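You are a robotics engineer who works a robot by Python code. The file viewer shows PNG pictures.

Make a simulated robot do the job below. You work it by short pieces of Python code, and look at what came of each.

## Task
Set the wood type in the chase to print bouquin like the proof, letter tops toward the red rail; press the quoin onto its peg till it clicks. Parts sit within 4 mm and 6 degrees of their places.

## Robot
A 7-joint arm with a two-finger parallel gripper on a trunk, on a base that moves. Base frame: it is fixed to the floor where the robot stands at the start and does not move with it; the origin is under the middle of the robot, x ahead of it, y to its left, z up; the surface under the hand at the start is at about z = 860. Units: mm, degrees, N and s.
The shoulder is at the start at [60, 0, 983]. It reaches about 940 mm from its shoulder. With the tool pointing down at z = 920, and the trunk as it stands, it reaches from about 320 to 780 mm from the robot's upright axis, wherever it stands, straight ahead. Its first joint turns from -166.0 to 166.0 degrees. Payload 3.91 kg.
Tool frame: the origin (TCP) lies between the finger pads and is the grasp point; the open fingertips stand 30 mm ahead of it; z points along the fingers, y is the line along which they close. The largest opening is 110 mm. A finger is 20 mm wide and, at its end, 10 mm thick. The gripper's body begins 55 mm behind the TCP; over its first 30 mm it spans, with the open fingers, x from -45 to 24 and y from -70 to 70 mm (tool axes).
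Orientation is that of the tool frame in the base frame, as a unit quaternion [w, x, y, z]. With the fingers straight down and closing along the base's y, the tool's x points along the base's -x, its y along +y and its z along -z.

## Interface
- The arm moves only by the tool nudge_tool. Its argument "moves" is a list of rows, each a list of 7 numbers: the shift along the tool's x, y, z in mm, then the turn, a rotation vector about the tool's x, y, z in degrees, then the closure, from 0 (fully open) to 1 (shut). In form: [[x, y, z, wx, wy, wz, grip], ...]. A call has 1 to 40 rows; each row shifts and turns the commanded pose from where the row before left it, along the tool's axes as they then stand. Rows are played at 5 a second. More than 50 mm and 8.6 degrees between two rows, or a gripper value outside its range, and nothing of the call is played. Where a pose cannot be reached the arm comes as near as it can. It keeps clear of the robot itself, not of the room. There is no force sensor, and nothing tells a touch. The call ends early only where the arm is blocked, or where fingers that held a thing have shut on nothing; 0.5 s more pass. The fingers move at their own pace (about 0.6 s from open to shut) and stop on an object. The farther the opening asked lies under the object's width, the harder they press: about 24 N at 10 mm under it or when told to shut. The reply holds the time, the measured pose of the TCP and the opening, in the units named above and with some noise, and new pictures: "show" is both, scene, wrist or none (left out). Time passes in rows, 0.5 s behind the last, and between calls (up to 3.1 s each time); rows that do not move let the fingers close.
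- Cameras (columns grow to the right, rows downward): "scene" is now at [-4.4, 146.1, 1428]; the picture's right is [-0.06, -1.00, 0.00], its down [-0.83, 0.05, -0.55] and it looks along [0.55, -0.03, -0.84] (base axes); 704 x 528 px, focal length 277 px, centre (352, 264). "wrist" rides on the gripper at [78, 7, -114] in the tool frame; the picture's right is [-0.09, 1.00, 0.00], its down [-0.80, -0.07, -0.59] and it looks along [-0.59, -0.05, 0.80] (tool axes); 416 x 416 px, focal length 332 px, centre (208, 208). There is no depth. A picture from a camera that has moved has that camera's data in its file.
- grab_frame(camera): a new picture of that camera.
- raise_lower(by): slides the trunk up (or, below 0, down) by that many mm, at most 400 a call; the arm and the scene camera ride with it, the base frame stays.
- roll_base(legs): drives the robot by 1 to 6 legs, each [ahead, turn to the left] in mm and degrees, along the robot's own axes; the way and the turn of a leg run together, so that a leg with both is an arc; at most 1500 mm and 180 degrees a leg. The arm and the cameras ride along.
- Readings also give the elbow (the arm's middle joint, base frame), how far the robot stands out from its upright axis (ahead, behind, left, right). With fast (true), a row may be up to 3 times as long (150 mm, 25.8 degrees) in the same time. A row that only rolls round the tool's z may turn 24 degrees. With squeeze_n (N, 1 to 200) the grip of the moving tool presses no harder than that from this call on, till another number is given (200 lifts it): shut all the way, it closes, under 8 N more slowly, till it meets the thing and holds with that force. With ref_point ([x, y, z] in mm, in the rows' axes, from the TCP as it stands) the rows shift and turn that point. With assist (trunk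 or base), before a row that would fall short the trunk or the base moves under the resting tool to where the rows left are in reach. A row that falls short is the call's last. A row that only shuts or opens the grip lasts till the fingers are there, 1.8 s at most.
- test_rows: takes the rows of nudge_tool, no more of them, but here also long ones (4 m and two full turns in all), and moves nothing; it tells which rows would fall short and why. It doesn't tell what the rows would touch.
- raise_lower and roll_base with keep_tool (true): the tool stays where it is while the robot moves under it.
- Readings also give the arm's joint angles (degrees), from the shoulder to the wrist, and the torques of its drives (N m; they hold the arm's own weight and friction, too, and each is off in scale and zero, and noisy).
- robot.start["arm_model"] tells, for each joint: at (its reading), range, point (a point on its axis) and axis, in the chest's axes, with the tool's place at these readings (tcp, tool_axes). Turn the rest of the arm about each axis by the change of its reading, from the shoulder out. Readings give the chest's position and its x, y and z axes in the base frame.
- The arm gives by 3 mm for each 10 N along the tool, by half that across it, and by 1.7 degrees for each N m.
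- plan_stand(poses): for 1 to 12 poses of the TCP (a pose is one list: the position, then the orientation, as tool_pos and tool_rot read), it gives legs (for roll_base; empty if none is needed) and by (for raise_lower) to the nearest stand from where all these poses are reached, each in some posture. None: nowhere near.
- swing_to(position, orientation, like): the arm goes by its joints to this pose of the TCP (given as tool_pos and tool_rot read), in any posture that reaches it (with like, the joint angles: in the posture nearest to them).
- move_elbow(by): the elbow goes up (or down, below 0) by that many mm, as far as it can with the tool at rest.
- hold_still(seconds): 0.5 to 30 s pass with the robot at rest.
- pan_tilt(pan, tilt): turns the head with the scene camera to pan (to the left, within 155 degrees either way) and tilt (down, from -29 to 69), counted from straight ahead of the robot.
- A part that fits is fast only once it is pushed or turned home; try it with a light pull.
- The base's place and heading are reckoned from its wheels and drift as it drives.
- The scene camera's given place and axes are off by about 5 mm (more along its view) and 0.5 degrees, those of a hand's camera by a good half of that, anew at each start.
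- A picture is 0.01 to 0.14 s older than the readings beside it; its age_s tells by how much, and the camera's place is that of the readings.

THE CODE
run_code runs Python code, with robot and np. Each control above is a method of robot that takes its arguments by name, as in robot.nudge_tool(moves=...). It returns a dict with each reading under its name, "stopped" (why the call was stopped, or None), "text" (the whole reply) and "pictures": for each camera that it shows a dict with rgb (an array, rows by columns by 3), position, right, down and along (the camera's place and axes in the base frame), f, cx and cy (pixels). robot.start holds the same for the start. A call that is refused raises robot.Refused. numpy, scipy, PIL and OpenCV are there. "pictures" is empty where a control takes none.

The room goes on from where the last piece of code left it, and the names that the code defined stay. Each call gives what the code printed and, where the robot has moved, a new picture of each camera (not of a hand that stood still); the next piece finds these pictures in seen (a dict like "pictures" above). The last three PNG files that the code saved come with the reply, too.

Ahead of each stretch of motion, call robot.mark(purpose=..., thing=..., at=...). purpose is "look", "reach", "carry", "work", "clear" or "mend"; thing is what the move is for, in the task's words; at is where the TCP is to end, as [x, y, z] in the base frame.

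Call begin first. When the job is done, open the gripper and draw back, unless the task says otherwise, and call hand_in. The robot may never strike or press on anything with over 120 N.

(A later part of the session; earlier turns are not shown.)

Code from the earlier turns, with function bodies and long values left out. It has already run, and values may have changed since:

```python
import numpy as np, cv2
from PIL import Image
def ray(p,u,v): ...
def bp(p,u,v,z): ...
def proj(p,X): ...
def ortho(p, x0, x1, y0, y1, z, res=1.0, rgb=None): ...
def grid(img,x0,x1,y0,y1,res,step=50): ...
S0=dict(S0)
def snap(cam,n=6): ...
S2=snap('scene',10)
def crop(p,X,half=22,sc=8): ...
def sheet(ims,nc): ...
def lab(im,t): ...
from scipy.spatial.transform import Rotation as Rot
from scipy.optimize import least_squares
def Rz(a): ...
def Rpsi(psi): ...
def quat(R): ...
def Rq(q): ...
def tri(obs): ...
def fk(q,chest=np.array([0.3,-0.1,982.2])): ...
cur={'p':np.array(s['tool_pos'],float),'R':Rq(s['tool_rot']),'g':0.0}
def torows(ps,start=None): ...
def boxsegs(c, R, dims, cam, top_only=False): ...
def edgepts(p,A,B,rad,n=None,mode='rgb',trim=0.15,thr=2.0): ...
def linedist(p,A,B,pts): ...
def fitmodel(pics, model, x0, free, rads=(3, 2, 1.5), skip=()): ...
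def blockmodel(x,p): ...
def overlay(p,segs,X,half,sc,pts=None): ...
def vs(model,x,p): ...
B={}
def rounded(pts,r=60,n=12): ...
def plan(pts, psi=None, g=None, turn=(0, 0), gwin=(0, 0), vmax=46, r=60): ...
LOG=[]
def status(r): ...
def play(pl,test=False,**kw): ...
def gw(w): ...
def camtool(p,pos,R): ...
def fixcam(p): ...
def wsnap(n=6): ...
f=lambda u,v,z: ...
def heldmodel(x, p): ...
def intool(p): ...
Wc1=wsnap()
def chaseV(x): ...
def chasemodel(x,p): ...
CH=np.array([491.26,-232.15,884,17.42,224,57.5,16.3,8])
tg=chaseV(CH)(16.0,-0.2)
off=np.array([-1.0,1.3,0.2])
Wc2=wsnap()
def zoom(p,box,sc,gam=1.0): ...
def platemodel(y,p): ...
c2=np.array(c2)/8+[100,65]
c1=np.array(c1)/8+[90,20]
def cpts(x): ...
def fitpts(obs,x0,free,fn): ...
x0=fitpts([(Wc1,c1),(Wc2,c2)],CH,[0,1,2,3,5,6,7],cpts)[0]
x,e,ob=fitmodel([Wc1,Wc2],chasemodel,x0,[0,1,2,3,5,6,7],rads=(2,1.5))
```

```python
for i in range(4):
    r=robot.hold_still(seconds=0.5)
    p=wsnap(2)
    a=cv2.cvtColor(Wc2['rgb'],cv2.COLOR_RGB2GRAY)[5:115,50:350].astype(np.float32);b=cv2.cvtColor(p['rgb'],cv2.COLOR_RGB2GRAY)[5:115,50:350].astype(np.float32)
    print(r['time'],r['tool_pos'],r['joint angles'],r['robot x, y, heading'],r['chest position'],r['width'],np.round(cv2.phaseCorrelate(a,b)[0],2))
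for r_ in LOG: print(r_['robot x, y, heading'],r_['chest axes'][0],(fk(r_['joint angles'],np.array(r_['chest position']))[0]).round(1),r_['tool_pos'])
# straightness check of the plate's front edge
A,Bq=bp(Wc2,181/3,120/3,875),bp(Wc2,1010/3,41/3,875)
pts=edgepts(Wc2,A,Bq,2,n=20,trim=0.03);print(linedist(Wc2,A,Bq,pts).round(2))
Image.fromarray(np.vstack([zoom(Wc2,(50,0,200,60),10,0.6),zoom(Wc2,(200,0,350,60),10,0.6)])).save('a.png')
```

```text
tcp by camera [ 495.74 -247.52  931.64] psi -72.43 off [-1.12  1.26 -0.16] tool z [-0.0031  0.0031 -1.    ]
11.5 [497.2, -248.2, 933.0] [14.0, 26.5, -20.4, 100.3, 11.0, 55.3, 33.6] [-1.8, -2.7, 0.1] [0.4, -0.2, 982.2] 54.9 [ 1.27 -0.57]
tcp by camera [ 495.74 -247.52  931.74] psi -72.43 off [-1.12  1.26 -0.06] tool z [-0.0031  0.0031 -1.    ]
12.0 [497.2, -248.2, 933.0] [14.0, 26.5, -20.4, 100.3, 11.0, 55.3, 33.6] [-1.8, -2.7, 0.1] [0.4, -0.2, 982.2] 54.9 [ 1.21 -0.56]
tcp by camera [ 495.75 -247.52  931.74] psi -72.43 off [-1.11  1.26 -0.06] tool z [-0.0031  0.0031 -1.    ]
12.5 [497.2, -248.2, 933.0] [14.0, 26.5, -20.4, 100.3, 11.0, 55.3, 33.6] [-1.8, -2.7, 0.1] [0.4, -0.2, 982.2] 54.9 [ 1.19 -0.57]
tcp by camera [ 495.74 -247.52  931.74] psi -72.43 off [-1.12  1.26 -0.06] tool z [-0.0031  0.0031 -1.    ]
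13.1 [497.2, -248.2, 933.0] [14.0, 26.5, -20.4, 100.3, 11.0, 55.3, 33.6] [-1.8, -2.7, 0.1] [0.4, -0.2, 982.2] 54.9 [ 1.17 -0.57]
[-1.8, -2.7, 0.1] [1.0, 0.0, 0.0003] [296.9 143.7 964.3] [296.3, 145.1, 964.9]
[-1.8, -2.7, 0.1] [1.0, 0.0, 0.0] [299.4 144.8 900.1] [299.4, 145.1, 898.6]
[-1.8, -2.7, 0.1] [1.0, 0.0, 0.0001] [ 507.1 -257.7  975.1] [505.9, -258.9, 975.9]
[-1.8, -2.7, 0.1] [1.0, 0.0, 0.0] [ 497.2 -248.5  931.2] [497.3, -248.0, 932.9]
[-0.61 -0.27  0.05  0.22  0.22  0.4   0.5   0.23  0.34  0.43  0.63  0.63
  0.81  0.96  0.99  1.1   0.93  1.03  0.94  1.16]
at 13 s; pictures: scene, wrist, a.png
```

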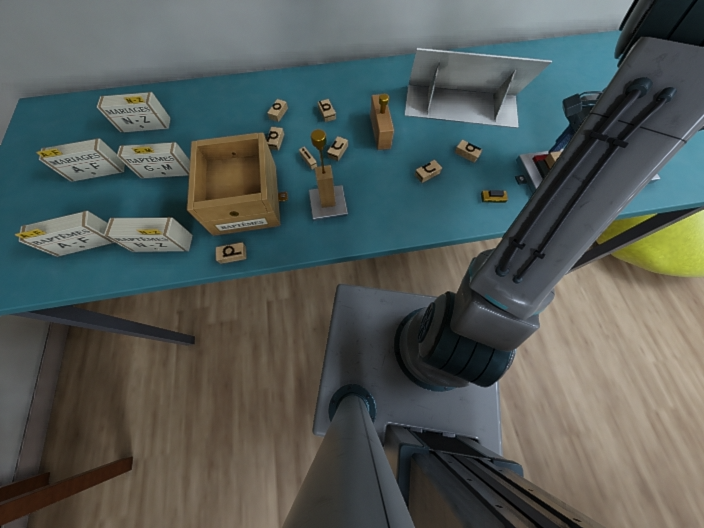

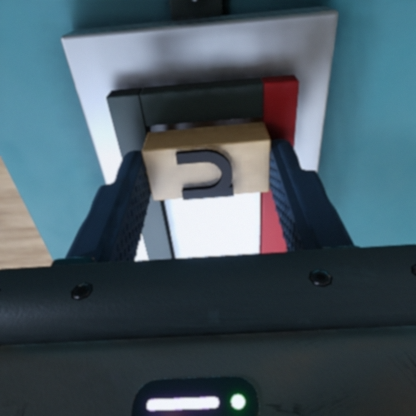

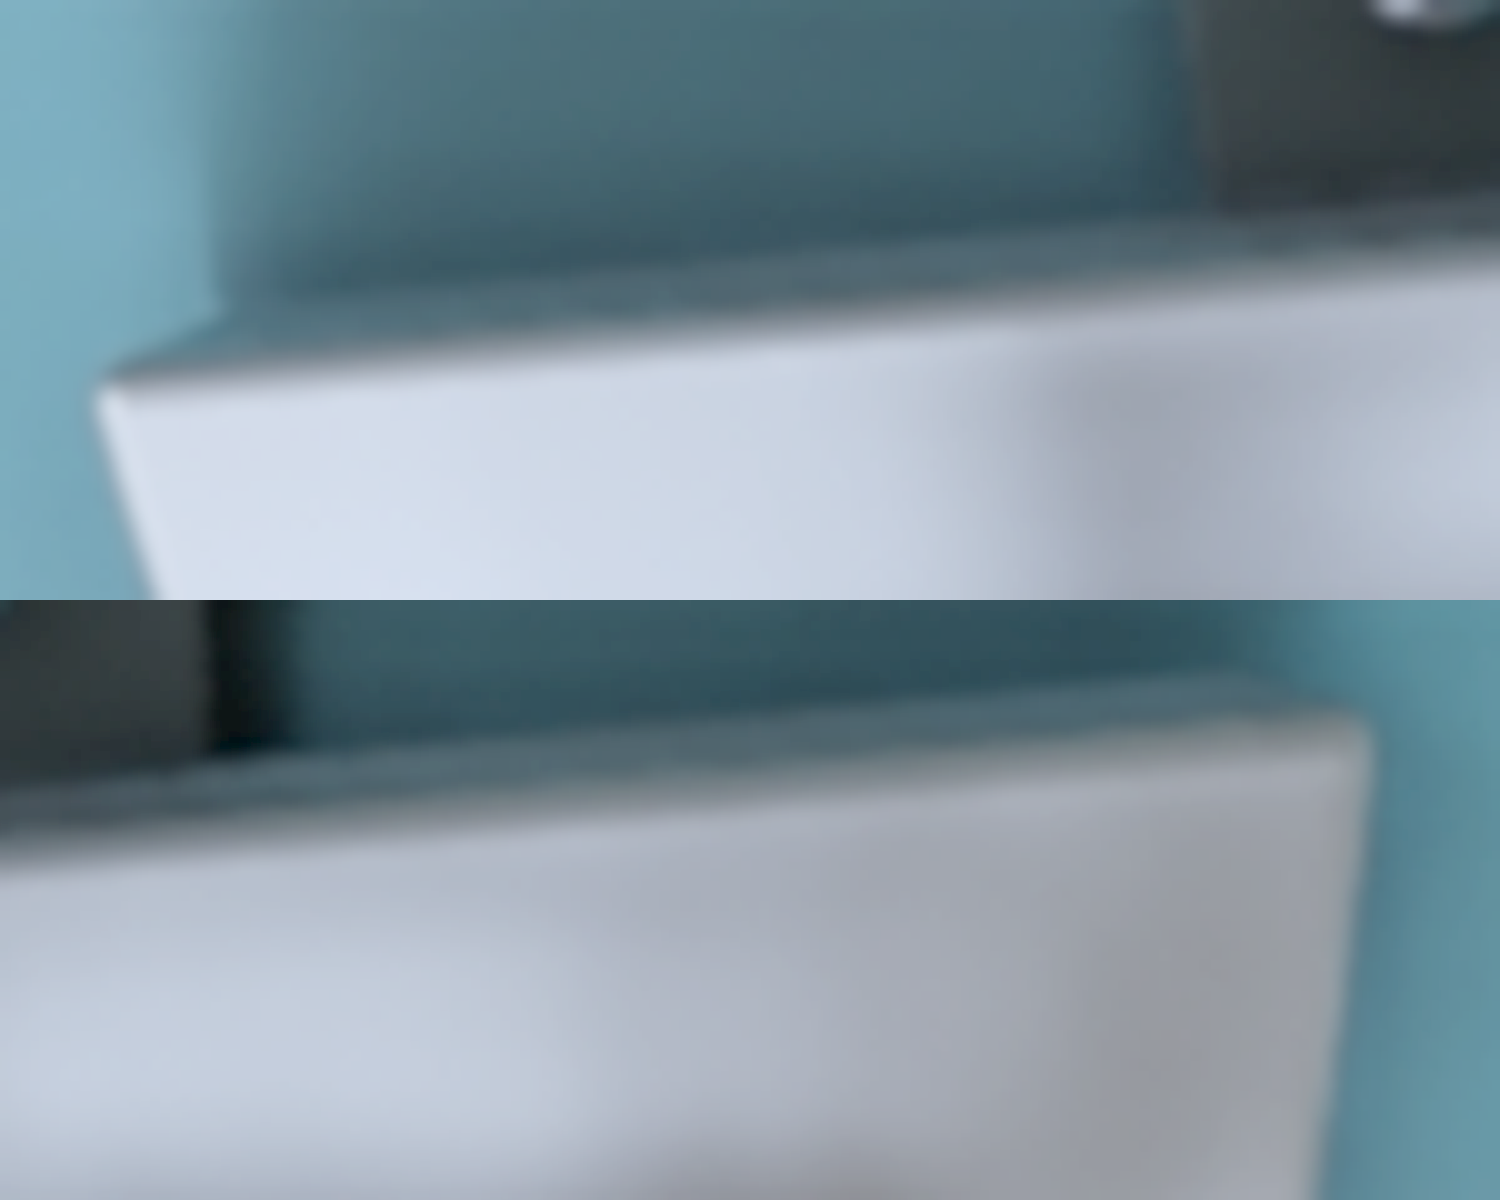

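```python
Wc2b=wsnap()
Wc2b['ce']=Wc2['ce']
x0=np.array([490.7,-234.2,884,17.5,224,58.6,15.5,9.5])
x,e,ob=fitmodel([Wc2b],chasemodel,x0,[0,1,3,5,6,7],rads=(2,1.5));print(x.round(2),e)
h,e,_=fitmodel([intool(Wc2b)],heldmodel,[0.45,0,22,0,55.6,27.4,18.8,0,0],[0,1,3,4,5,6],rads=(2,1.5));print(h.round(2),e)
def inchase(x,P):
    d=np.asarray(P)-x[:3];return np.array([-d@Rz(x[3])[:,1],d@Rz(x[3])[:,0],d[2]])
bc=Wc2b['tcp']+Wc2b['R']@np.array([h[0],h[1],h[2]+h[6]])
ut=inchase(x,bc);print('block bottom centre in chase',ut.round(2),'yaw err',Wc2b['psi']-h[3]+90-x[3])
Tv=Rz(x[3])[:,0];Uv=-Rz(x[3])[:,1]
d=Uv*(13.7+1.8-ut[0])-Tv*ut[1];print(d)
assert np.linalg.norm(d)<4
p1=cur['p']+d;ps=cur['psi']-np.clip(Wc2b['psi']-h[3]+90-x[3],-0.6,0.6);g=cur['g']
r=play([(p1+[0,0,-2],ps,g),(p1+[0,0,-4],ps,g),(p1+[0,0,-7],ps,g),(p1+[0,0,-11],ps,g),(p1+[0,0,-14.5],ps,g),(p1+[0,0,-14.5],ps,g)])
Wc3=wsnap()
Image.fromarray(zoom(Wc3,(50,0,370,270),5,0.7)).save('a.png')
```

```text
tcp by camera [ 495.74 -247.52  931.74] psi -72.43 off [-1.12  1.26 -0.06] tool z [-0.0031  0.0031 -1.    ]
[ 490.55 -233.84  884.     17.38  224.     58.64   15.88    9.09] 0.2118270178588508
[ 0.29  0.05 22.   -0.46 56.25 26.59 19.94  0.    0.  ] 0.4872701114729721
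block bottom centre in chase [14.15  0.83  5.8 ] yaw err 0.6509962031133085
[-0.38926775 -1.53989884 -0.        ]
t 14.3 stopped None pos [497.1, -251.0, 919.4] cmd [ 496.5 -250.3  917.3] -73.3 roterr [0.16 0.02 0.13] w 54.9
  q [14.4, 27.7, -20.3, 100.9, 11.6, 53.6, 33.6] tau [0.01, -10.87, -1.6, -5.17, 0.16, -0.22, -0.08] elbow [256.2, -65.5, 1302.5] chest [0.1, -0.0, 982.3]
tcp by camera [ 495.68 -250.05  918.72] psi -73.12 off [-0.79  0.27  1.42] tool z [-0.0017  0.0011 -1.    ]
at 14 s; pictures: scene, wrist, a.png
```

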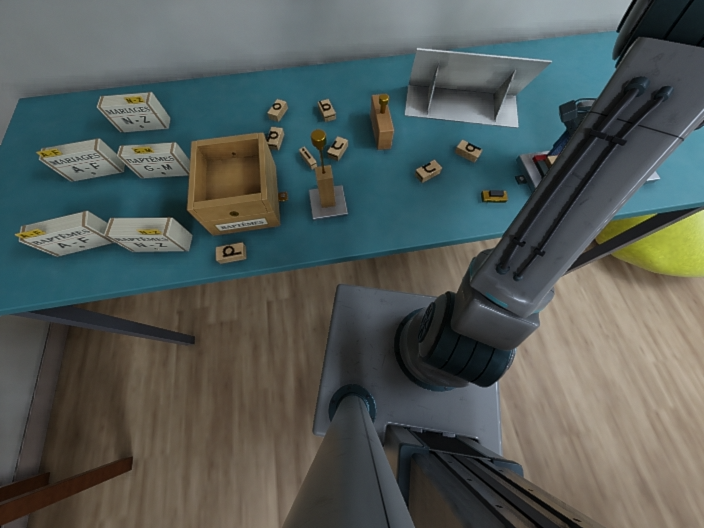

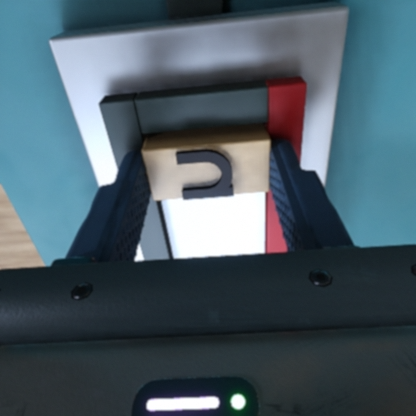

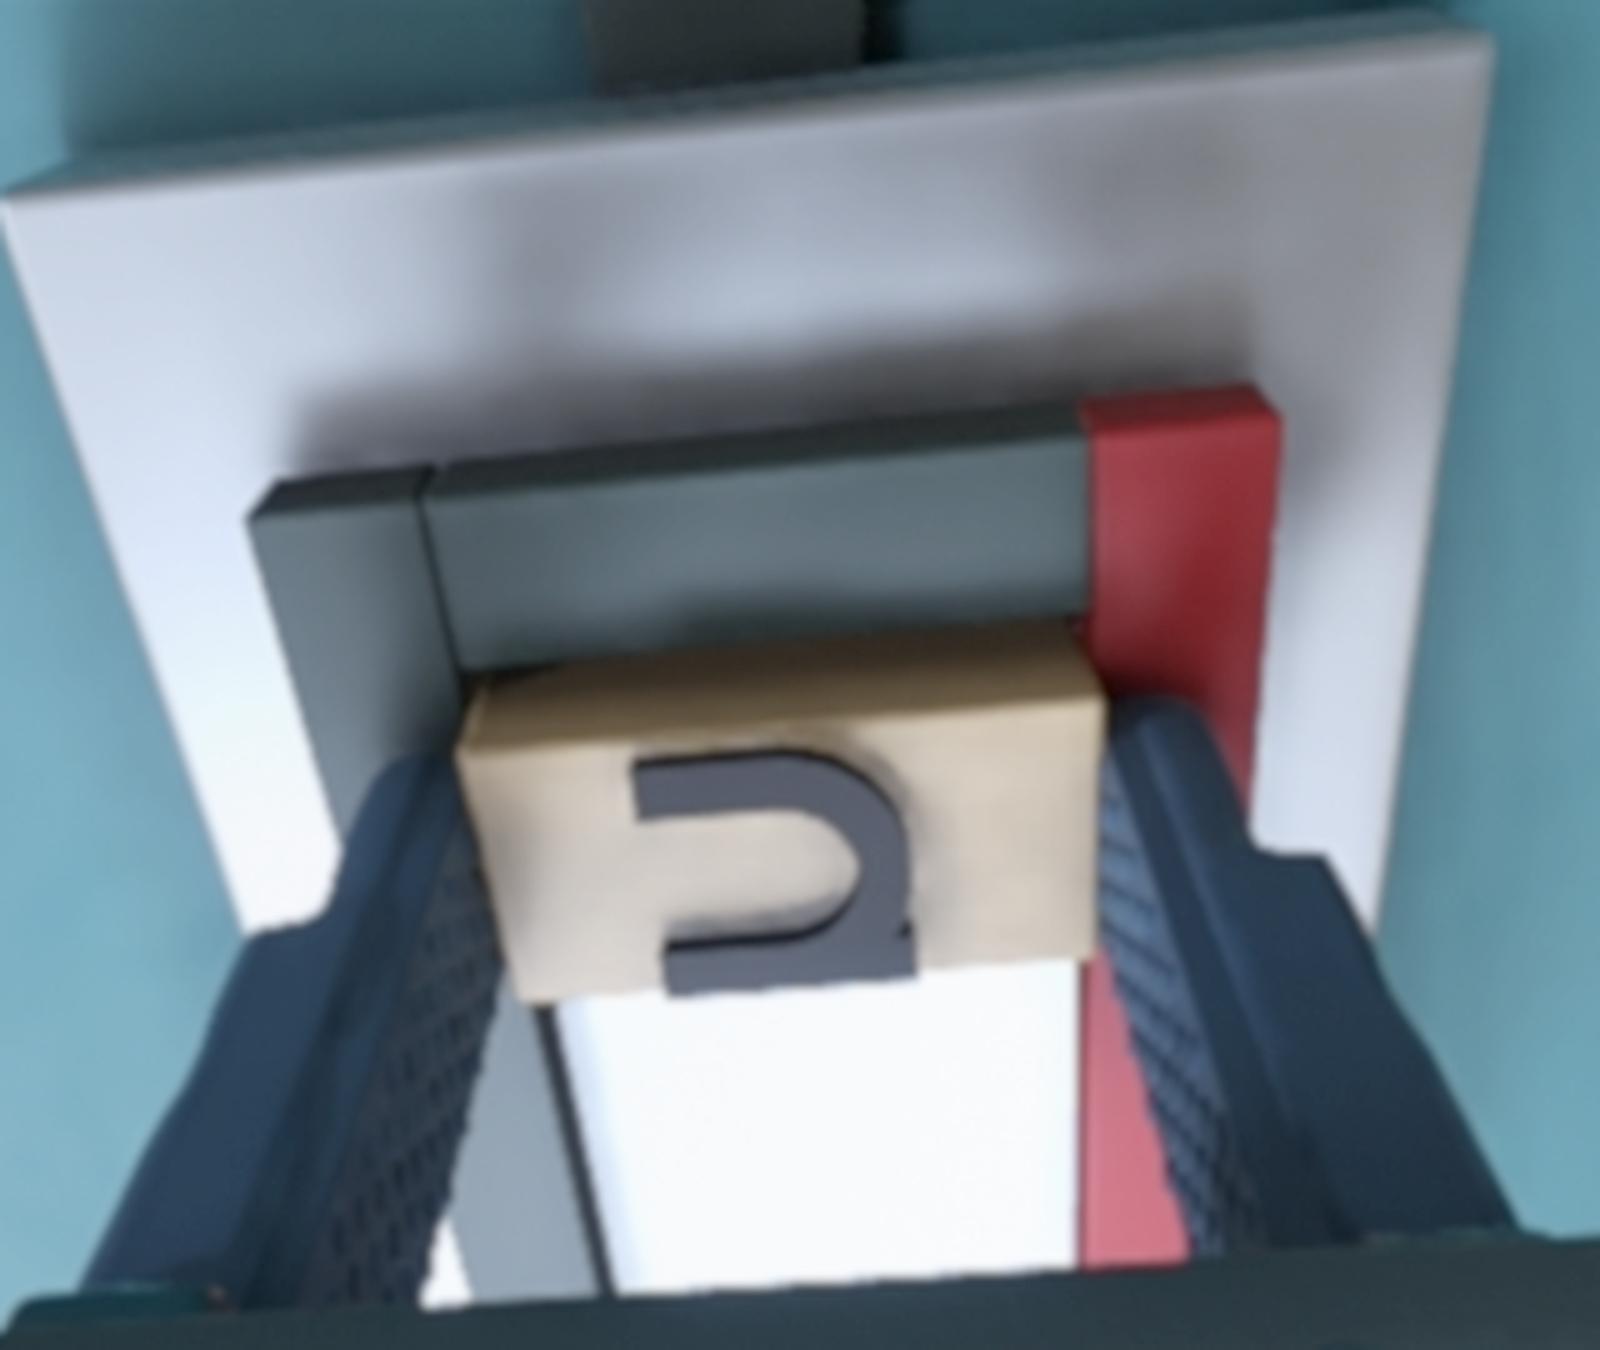

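```python
c3=np.array([(247,517),(277,481),(1281,418),(1251,385),(422,499),(1090,434),(462,675),(1086,612)])/5+[50,0]
for z in (884,886,888):
    x0=CH.copy();x0[2]=z
    x,e=fitpts([(Wc3,c3)],x0,[0,1,3,5,6,7],cpts)
    Wc3['ce']=[('fol',-50,50),('ol',-50,50),('it',-18,0),('ot',-18,14),('ob',-18,25),('fb',50,90),('ft',50,90),('il',-28,-15)]
    x2,e2,ob=fitmodel([Wc3],chasemodel,x,[0,1,3,5,6,7],rads=(2,1.5))
    bc=Wc3['tcp']+Wc3['R']@np.array([0.45,0.07,40.8])
    print(x,e,x2.round(2),round(e2,2),inchase(x2,bc).round(2))
print(fitpts([(Wc3,c3),(Wc2b,c2+[1.25,-0.5])],CH,[0,1,2,3,5,6,7],cpts))
for z in (874,878,882):
    print(z,[np.linalg.norm(bp(p,*a,z)-bp(p,*b,z)).round(2) for p,a,b in [(Wc2,(59.5,38.5),(337.5,12)),(Wc3,(50,39),(349,7))]])
```

```text
[ 490.72 -234.81  884.     17.45  224.     57.69   15.91   10.31] 0.35 [ 490.57 -234.44  884.     17.42  224.     59.43   15.38   11.6 ] 0.28 [15.91  0.22 -6.08]
[ 490.57 -233.97  886.     17.45  224.     56.89   15.69   10.17] 0.35 [ 490.43 -233.61  886.     17.42  224.     58.59   15.18   11.44] 0.28 [16.74  0.11 -8.08]
[ 490.41 -233.14  888.     17.45  224.     56.09   15.47   10.03] 0.35 [ 490.28 -232.79  888.     17.42  224.     57.74   14.98   11.27] 0.29 [ 17.56   0.01 -10.08]
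(array([ 490.95, -235.85,  880.77,   17.48,  224.  ,   59.36,   16.07,
         10.2 ]), np.float64(0.5))
874 [np.float64(124.45), np.float64(123.18)]
878 [np.float64(121.47), np.float64(119.99)]
882 [np.float64(118.5), np.float64(116.8)]
at 14 s; pictures: none, as the robot has not moved
```

```python
p1=cur['p']-Uv*1.4+[0,0,-1.3];ps=cur['psi'];g=cur['g']
r=play([(p1,ps,g),(p1,ps,g),(p1,ps,gw(68))])
Wc4=wsnap()
robot.mark(purpose='clear',thing='wood type n',at=[float(p1[0]),float(p1[1]),float(p1[2]+140)])
assert r['width']>62
r=robot.raise_lower(by=140);cur['p']=cur['p']+[0,0,140];status(r)
Wc5=wsnap()
Image.fromarray(zoom(Wc4,(50,0,370,270),4,0.7)).save('a.png')
Image.fromarray(zoom(Wc5,(80,0,330,270),5,0.9)).save('b.png')
```

```text
t 15.2 stopped None pos [497.1, -248.2, 918.2] cmd [ 496.1 -249.   916. ] -73.3 roterr [ 0.09 -0.07  0.39] w 67.8
  q [14.1, 27.5, -20.3, 101.2, 11.5, 53.3, 33.9] tau [-0.09, -9.68, -1.44, -3.06, 0.11, 0.08, -0.09] elbow [257.7, -61.2, 1301.8] chest [0.1, -0.1, 982.2]
tcp by camera [ 495.59 -248.01  918.61] psi -73.06 off [-0.46  0.97  2.61] tool z [ 0.0004  0.0004 -1.    ]
t 17.5 stopped None pos [496.4, -249.2, 1054.7] cmd [ 496.1 -249.  1056. ] -73.3 roterr [ 0.09 -0.07  0.29] w 68.2
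  q [13.4, 27.8, -21.3, 101.7, 12.2, 52.8, 33.2] tau [-1.1, -11.95, -2.15, -5.44, -0.05, 0.22, -0.1] elbow [260.1, -58.6, 1441.3] chest [-0.3, -0.9, 1122.2]
tcp by camera [ 494.47 -247.43 1055.09] psi -73.23 off [-1.58  1.55 -0.91] tool z [-0.0013 -0.0011 -1.    ]
at 17 s; pictures: scene, wrist, a.png, b.png
```

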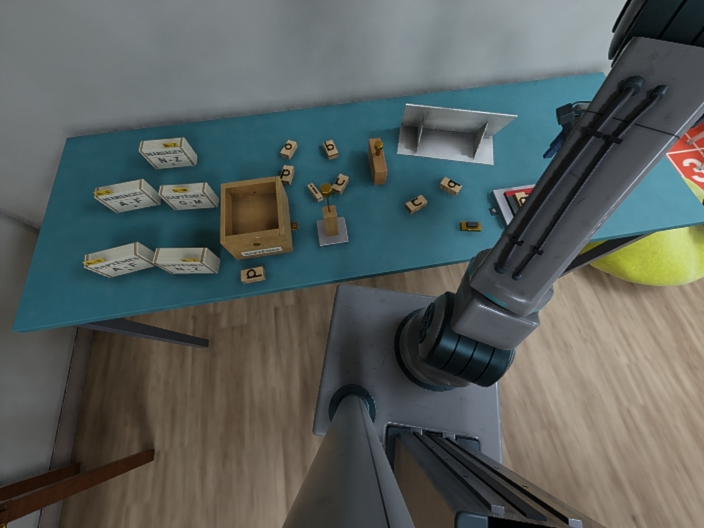

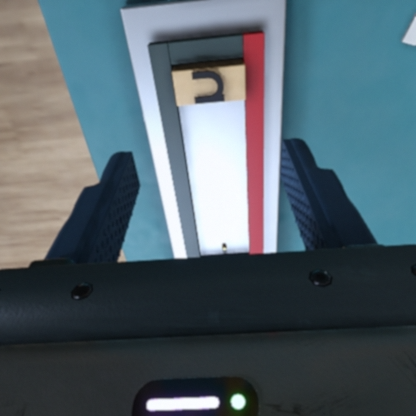

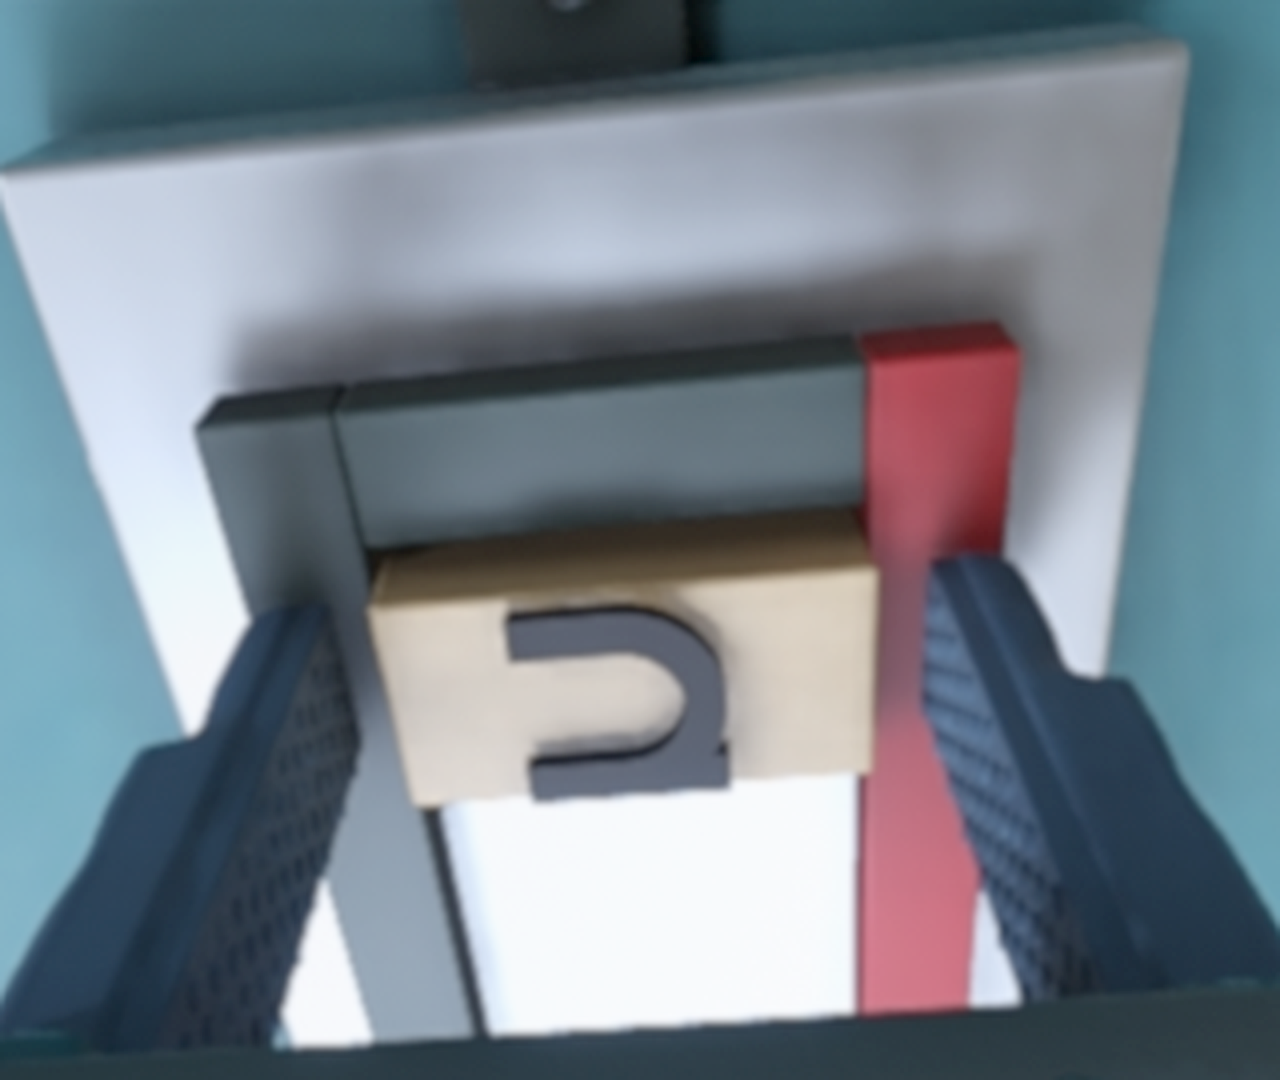

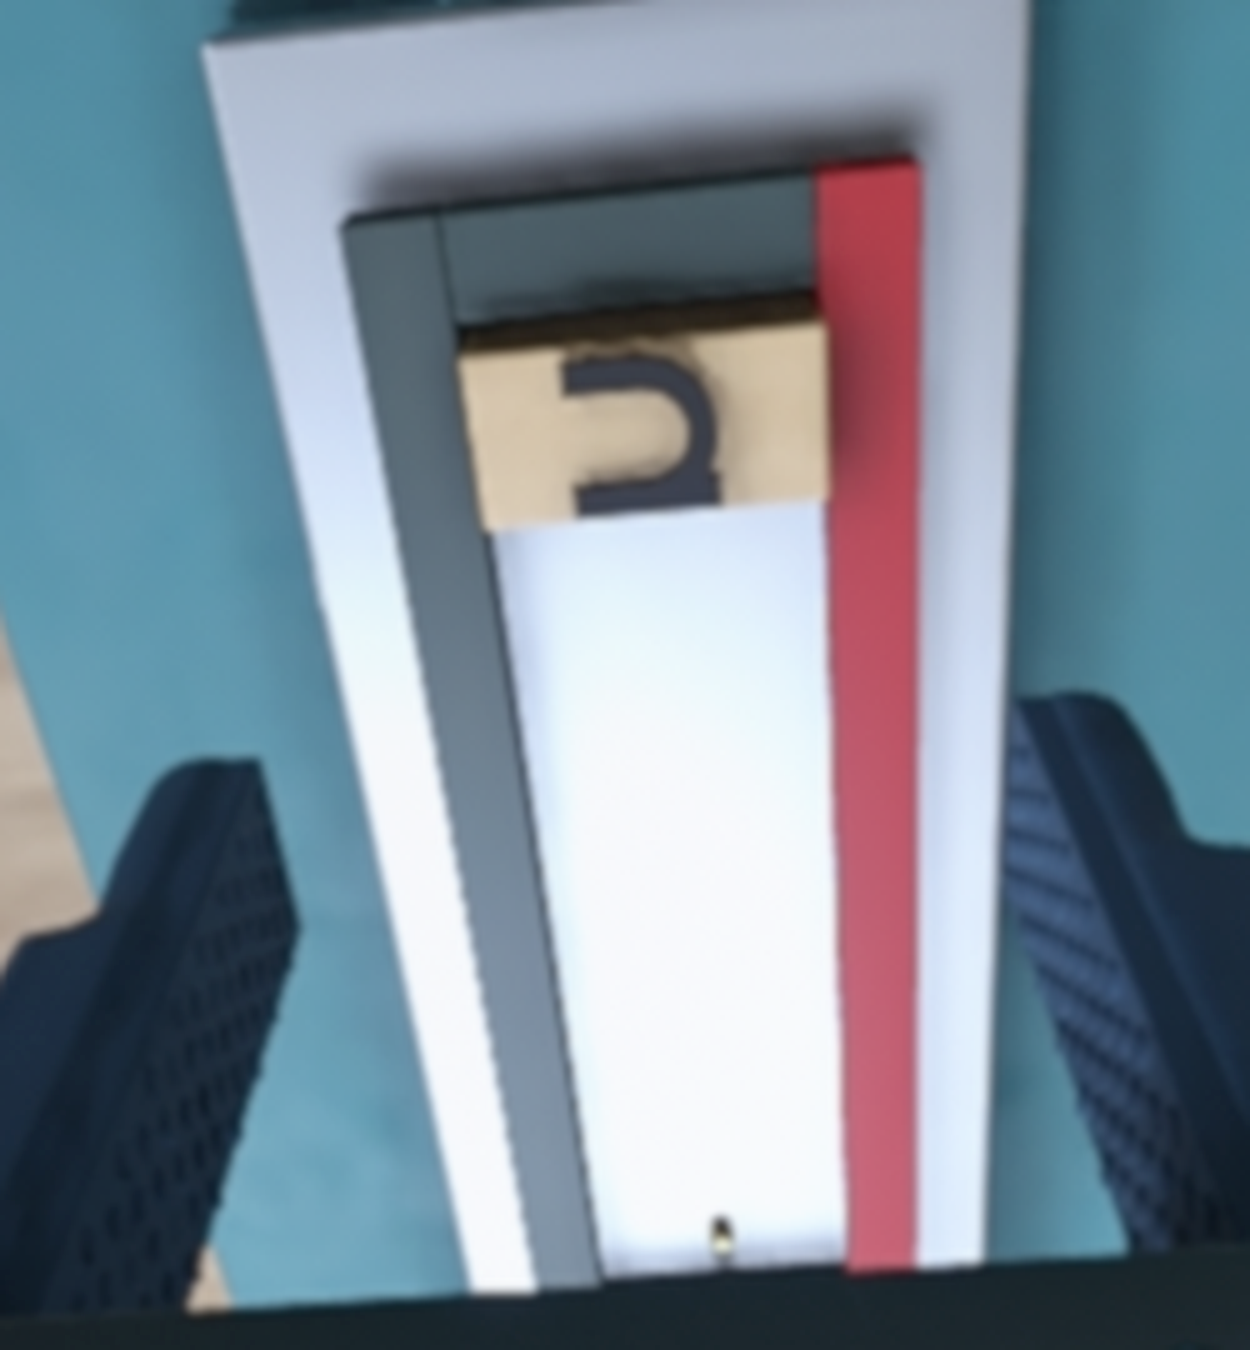

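```python
c4=np.array([(195,430),(219,399),(1020,348),(998,321),(335,412),(866,362),(367,552),(864,505)])/4+[50,0]
c5=np.array([(341,229),(357,215),(921,165),(908,152),(439,217),(816,176),(458,328),(820,287)])/5+[80,0]
xx=fitpts([(Wc4,c4),(Wc5,c5)],CH,[0,1,2,3,5,6,7],cpts);print(xx)
Wc4['ce']=[('fol',-50,50),('ol',-50,50),('it',-18,0),('ot',-18,14),('ob',-18,20),('fb',50,90),('ft',50,90),('il',-28,28)]
Wc5['ce']=[('fol',-50,50),('it',-18,0),('ot',-30,230),('ob',-30,230),('fb',20,230),('it',20,230),('il',-28,28)]
for z in (884,886,888):
    for p,c in ((Wc4,c4),(Wc5,c5)):
        x0=CH.copy();x0[2]=z;x0[7]=11
        x,e=fitpts([(p,c)],x0,[0,1,3,5,6],cpts)
        x2,e2,ob=fitmodel([p],chasemodel,x,[0,1,3,5,6],rads=(2,1.5))
        print(x,e,x2.round(2),round(e2,2),'outer',(x[5]+2*x[6]).round(2),(x2[5]+2*x2[6]).round(2))
    print('  peg base',inchase(x2,bp(Wc5,80+722/5,1224/5,z-11)).round(1))
for z in (892,894,896,898):
    print(z,[np.linalg.norm(bp(p,*a,z)-bp(p,*b,z)).round(2) for p,a,b in [(Wc4,(142.25,151.5),(269.25,141.75)),(Wc5,(80+459/5,355/5),(80+827/5,317/5))]])
S3=snap('scene',10)
Image.fromarray(zoom(S3,(210,120,410,290),7)).save('a.png')
print(S3['position'])
```

```text
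(array([ 490.61, -233.44,  886.32,   17.55,  224.  ,   56.84,   15.73,
         10.33]), np.float64(0.54))
[ 490.67 -234.56  884.     17.54  224.     57.77   16.1    11.  ] 0.41 [ 490.39 -233.92  884.     17.33  224.     59.32   15.4    11.  ] 0.39 outer 89.97 90.13
[ 491.13 -233.77  884.     17.6   224.     57.49   15.59   11.  ] 0.36 [ 490.86 -233.63  884.     17.14  224.     58.08   15.79   11.  ] 0.3 outer 88.67 89.65
  peg base [208.6   0.6 -11. ]
[ 490.52 -233.71  886.     17.54  224.     56.98   15.88   11.  ] 0.43 [ 490.23 -233.07  886.     17.33  224.     58.54   15.17   11.  ] 0.38 outer 88.74 88.88
[ 491.05 -233.33  886.     17.6   224.     57.08   15.48   11.  ] 0.36 [ 490.78 -233.19  886.     17.14  224.     57.67   15.67   11.  ] 0.31 outer 88.04 89.01
  peg base [207.2   0.6 -11. ]
[ 490.37 -232.86  888.     17.54  224.     56.2    15.66   11.  ] 0.45 [ 490.08 -232.21  888.     17.33  224.     57.76   14.93   11.  ] 0.4 outer 87.52 87.63
[ 490.96 -232.89  888.     17.6   224.     56.68   15.37   11.  ] 0.35 [ 490.69 -232.75  888.     17.14  224.     57.28   15.55   11.  ] 0.31 outer 87.42 88.37
  peg base [205.7   0.6 -11. ]
892 [np.float64(57.19), np.float64(57.46)]
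894 [np.float64(56.35), np.float64(57.04)]
896 [np.float64(55.51), np.float64(56.62)]
898 [np.float64(54.67), np.float64(56.2)]
[ -18.8  158.2 1554.9]
at 17 s; pictures: a.png
```

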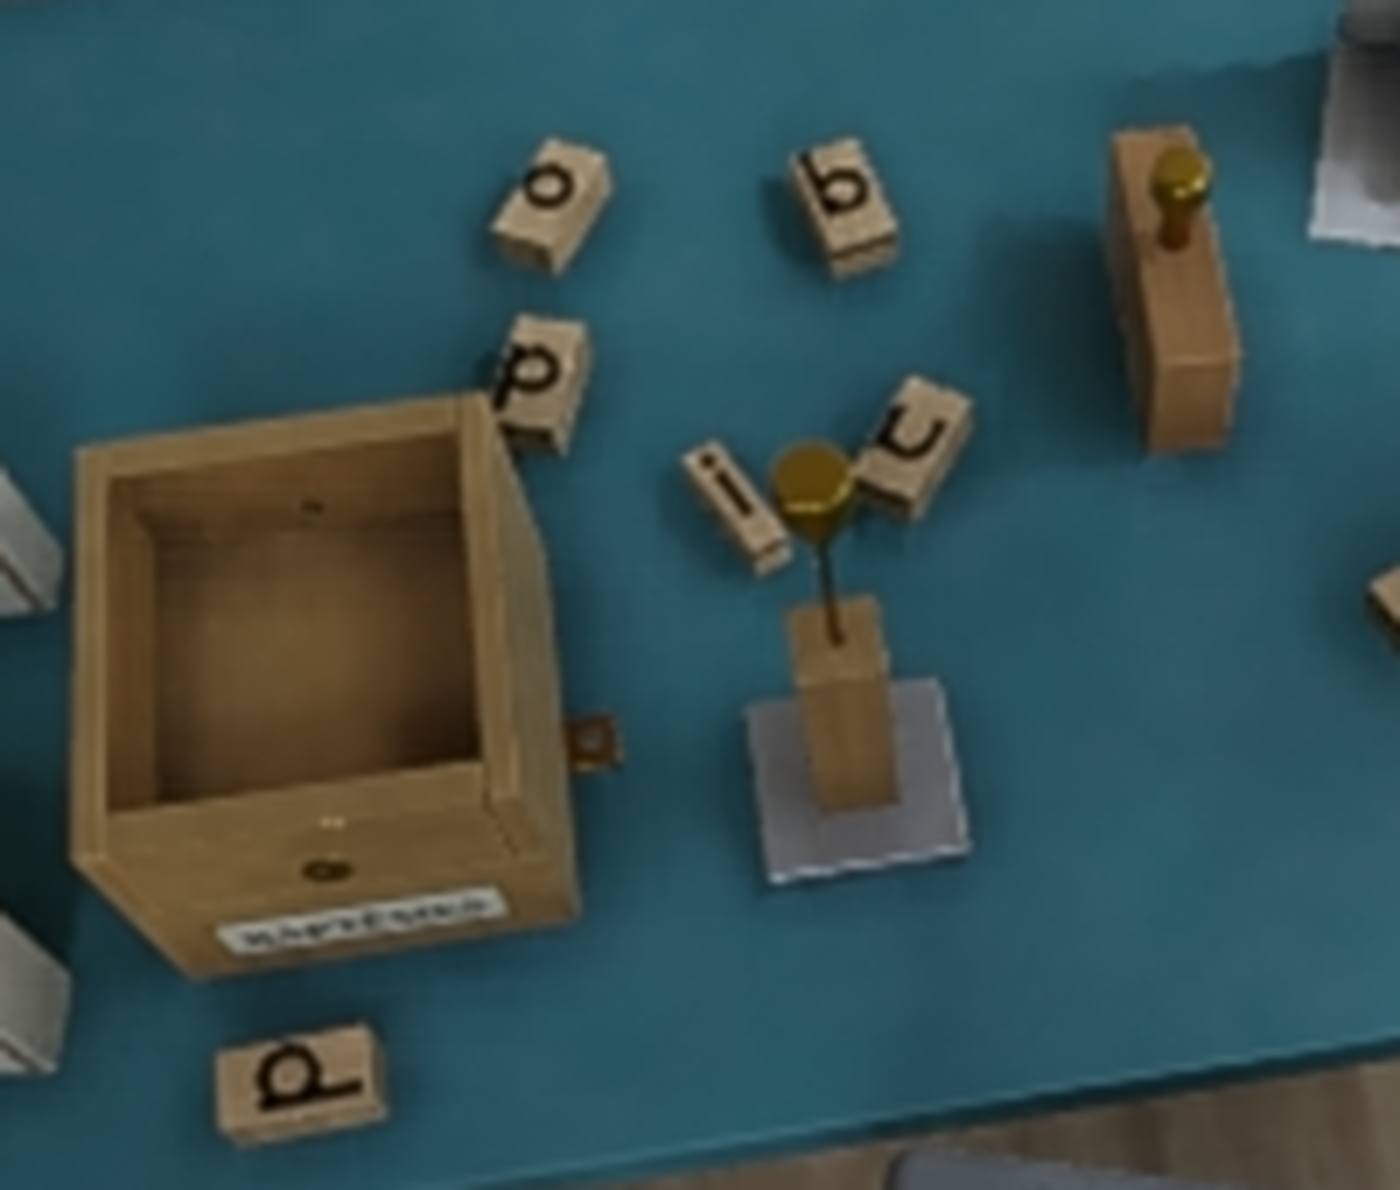

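```python
CH=np.array([490.5,-233.2,886.3,17.3,222,57.8,15.4,10.3])
a=lambda u,v:(S2,170+u/6,70+v/6);b=lambda u,v:(S3,210+u/7,120+v/7)
for n,o in [('post knob',[a(890,392),b(812,478)]),('box FR top',[a(560,376),b(489,393)]),('box NR top',[a(582,778),b(514,795)]),('box NL top',[a(103,838),b(70,857)]),('box FL top',[a(127,432),b(77,450)]),('box NR bottom',[a(660,930),b(579,915)]),('box NL bottom',[a(258,993),b(195,980)]),('box FR bottom',[a(636,585),b(546,560)]),('block knob',[a(1287,165),b(1181,172)]),('block NL top',[a(1258,370),b(1155,360)]),('block NL bot',[a(1247,478),b(1147,450)]),('stand TR',[(S2,551,61),(S3,517.5,115.5)])]:
    print(n,tri(o).round(1),bp(*o[0],860).round(1),bp(*o[1],860).round(1))
for k in ('i','q','o','u1','u2','b'):
    x=B[k].copy();x[5]=14 if k=='i' else 28;x[6]=18;x[:3]=bp(S2,*proj(S2,x[:3]),878)
    if k=='i': x[:2]+=[-1.5,2]
    print(k,[fitmodel([p],blockmodel,x,[0,1,3,5],rads=(1.5,1,1))[0][[0,1,3,5]].round(1) for p in (S0,S2,S3)])
def topmodel(x,p):
    sg,k=boxsegs(x[:3],Rz(x[3]),x[4:7],p['position'],top_only=True);return sg,k
for p in (Wc4,Wc5):
    x,e,ob=fitmodel([p],topmodel,[*chaseV(CH)(15.3,0,-8.2),17.3,56,27.5,18],[0,1,3,4,5],rads=(3,2,1.5));print(inchase(CH,x[:3]).round(2),x[3:].round(2),e)
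```

```text
post knob [ 339.3  264.7 1069. ] [555.6 329.4 860. ] [493.5 310.2 860. ]
box FR top [432.4 412.3 970.7] [544.4 476.5 860. ] [518.5 459.7 860. ]
box NR top [275.4 367.9 958. ] [338.5 413.  860. ] [323.8 402.3 860. ]
box NL top [226.9 507.8 966.7] [285.2 591.2 860. ] [271.8 571.  860. ]
box FL top [385.7 555.7 971. ] [486.1 655.7 860. ] [463.2 630.6 860. ]
box NR bottom [271.9 362.9 867.3] [275.4 366.  860. ] [275.3 364.6 860. ]
box NL bottom [220.6 497.7 877.5] [227.9 509.1 860. ] [227.3 506.2 860. ]
box FR bottom [438.1 416.3 856.7] [435.3 414.9 860. ] [436.  414.9 860. ]
block knob [578.7 167.4 967.8] [722.7 169.1 860. ] [688.4 169.7 860. ]
block NL top [529.6 168.6 916.1] [591.3 169.4 860. ] [577.8 169.7 860. ]
block NL bot [528.3 167.8 860.3] [528.6 167.8 860. ] [528.6 167.9 860. ]
stand TR [ 693.7 -194.3 1007.7] [ 952.6 -320.9  860. ] [ 885.5 -290.6  860. ]
i [array([468.6, 336.7,  42.2,  11.3]), array([470. , 336.5,  41.2,  11.3]), array([468.1, 336.5,  42. ,  15.3])]
q [array([516.8, 434.3,  -0. ,  29. ]), array([519.1, 435.1,   0.6,  29.1]), array([518.3, 433.5,   2.2,  29.4])]
o [array([616.7, 451.9, 167.2,  29.6]), array([618.9, 452.9, 167.3,  30. ]), array([618.1, 451.2, 168. ,  29.6])]
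u1 [array([505.6, 268.5, -17.2,  30.1]), array([507.5, 268.7, -17.3,  30. ]), array([506.7, 268. , -16.1,  29.4])]
u2 [array([465.1,  38.8, -49.3,  29.8]), array([467.3,  38.5, -49.2,  29.9]), array([466.7,  37.9, -49.4,  29. ])]
b [array([187. , 450. , -70.5,  31.9]), array([187.7, 450.2, -70.7,  32.1]), array([188.5, 450. , -68.7,  30.5])]
[16.07  0.16  8.2 ] [16.78 56.09 30.77 18.  ] 0.6676291322479554
[16.77  0.54  8.2 ] [16.77 56.67 26.92 18.  ] 0.1804248401041831
at 17 s; pictures: none, as the robot has not moved
```

```python
def ik(q,P,R,chest):
    q=np.array(q,float)
    def err(q):
        p,Rr,_=fk(q,chest);return np.r_[p-P,Rot.from_matrix(Rr@R.T).as_rotvec()*300]
    for it in range(12):
        e=err(q)
        if np.linalg.norm(e)<0.3: break
        J=np.stack([(err(q+np.eye(7)[i]*0.1)-e)/0.1 for i in range(7)],1)
        q=q-J.T@np.linalg.solve(J@J.T+0.05*np.eye(6),e)
    return q
def segpts(a,b,n=12): return np.array(a,float)+np.linspace(0,1,n)[:,None]*(np.array(b,float)-np.array(a,float))
OBS={'post':(segpts([340,266,870],[340,266,1060],20),17),'knob':(segpts([572,168,915],[572,168,960],5),12),'woodblock':(segpts([530,152,900],[625,175,900]),24),
     'box':(np.vstack([segpts([430,412,968],[272,366,968],20),segpts([272,366,968],[226,507,968],20),segpts([430,412,968],[384,553,968],20)]),2),'stand':(segpts([690,-192,1008],[690,110,1008],20),3)}
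def boxd(Pt,lo,hi): return np.linalg.norm(np.maximum(0,np.maximum(np.array(lo)-Pt,Pt-np.array(hi))),axis=1).min()
def capd(Pt,a,b,rad):
    t=np.clip((Pt-a)@(b-a)/((b-a)@(b-a)),0,1);return np.linalg.norm(Pt-a-t[:,None]*(b-a),axis=1).min()-rad
def clearance(pl,rr):
    q=rr['joint angles'];chest=np.array(rr['chest position']);best={}
    for P,ps,g in pl:
        R=Rpsi(ps);q=ik(q,P,R,chest);J=fk(q,chest)[2];w=max(56,110*(1-g))/2
        for n,(Pt,rad) in OBS.items():
            L=(Pt-P)@R
            ds={'fingers':boxd(L,[-15,-w-16,-55],[15,w+16,43]),'body':boxd(L,[-45,-72,-135],[32,72,-55]),'cam':boxd(L,[30,-18,-150],[105,32,-92]),
                'wrist':capd(Pt,J[5],J[6],52),'fore':capd(Pt,J[3],J[5],55),'upper':capd(Pt,J[1],J[3],60)}
            k=min(ds,key=ds.get)
            if n not in best or ds[k]-rad<best[n][0]: best[n]=(round(ds[k]-rad),k)
    print('clearance',best,'q end',q.round(0));return min(v[0] for v in best.values())
OFF=np.array([-1.2,1.2,-0.3])
ps=-48.3;Gi=np.array([464,336,965.])-Rpsi(ps)[:,0]*2.5
pl=plan([[488,200,1035],Gi+[3,-15,45],Gi-OFF],psi=ps,g=gw(76),turn=(0,30),r=[120,35])
print(len(pl),play(pl,test=True));assert clearance(pl,r)>25
robot.mark(purpose='reach',thing='wood type i',at=[464,336,903])
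r=play(pl+[pl[-1]])
Wi1=wsnap();S4=snap('scene',10)
Image.fromarray(zoom(Wi1,(50,0,370,270),4,0.8)).save('a.png')
Image.fromarray(zoom(S4,(440,150,620,250),8)).save('b.png')
```

```text
15 every row is in reach
clearance {'post': (41, 'body'), 'knob': (39, 'fingers'), 'woodblock': (71, 'fingers'), 'box': (67, 'fingers'), 'stand': (140, 'fingers')} q end [-43.  37.  -5. 100.   4.  43.  84.]
t 21.0 stopped None pos [468.0, 334.8, 965.1] cmd [466.9 332.9 965.3] -48.3 roterr [-0.05 -0.1   0.14] w 77.2
  q [-42.9, 37.5, -4.6, 99.8, 4.0, 42.8, 84.5] tau [-0.2, -13.85, -0.53, -4.45, 0.13, -0.01, -0.08] elbow [252.8, 174.4, 1400.6] chest [-0.4, -0.8, 1122.2]
tcp by camera [465.27 336.68 964.43] psi -48.21 off [-1.59  3.75 -0.87] tool z [ 0.0008 -0.001  -1.    ]
at 21 s; pictures: scene, wrist, a.png, b.png
```

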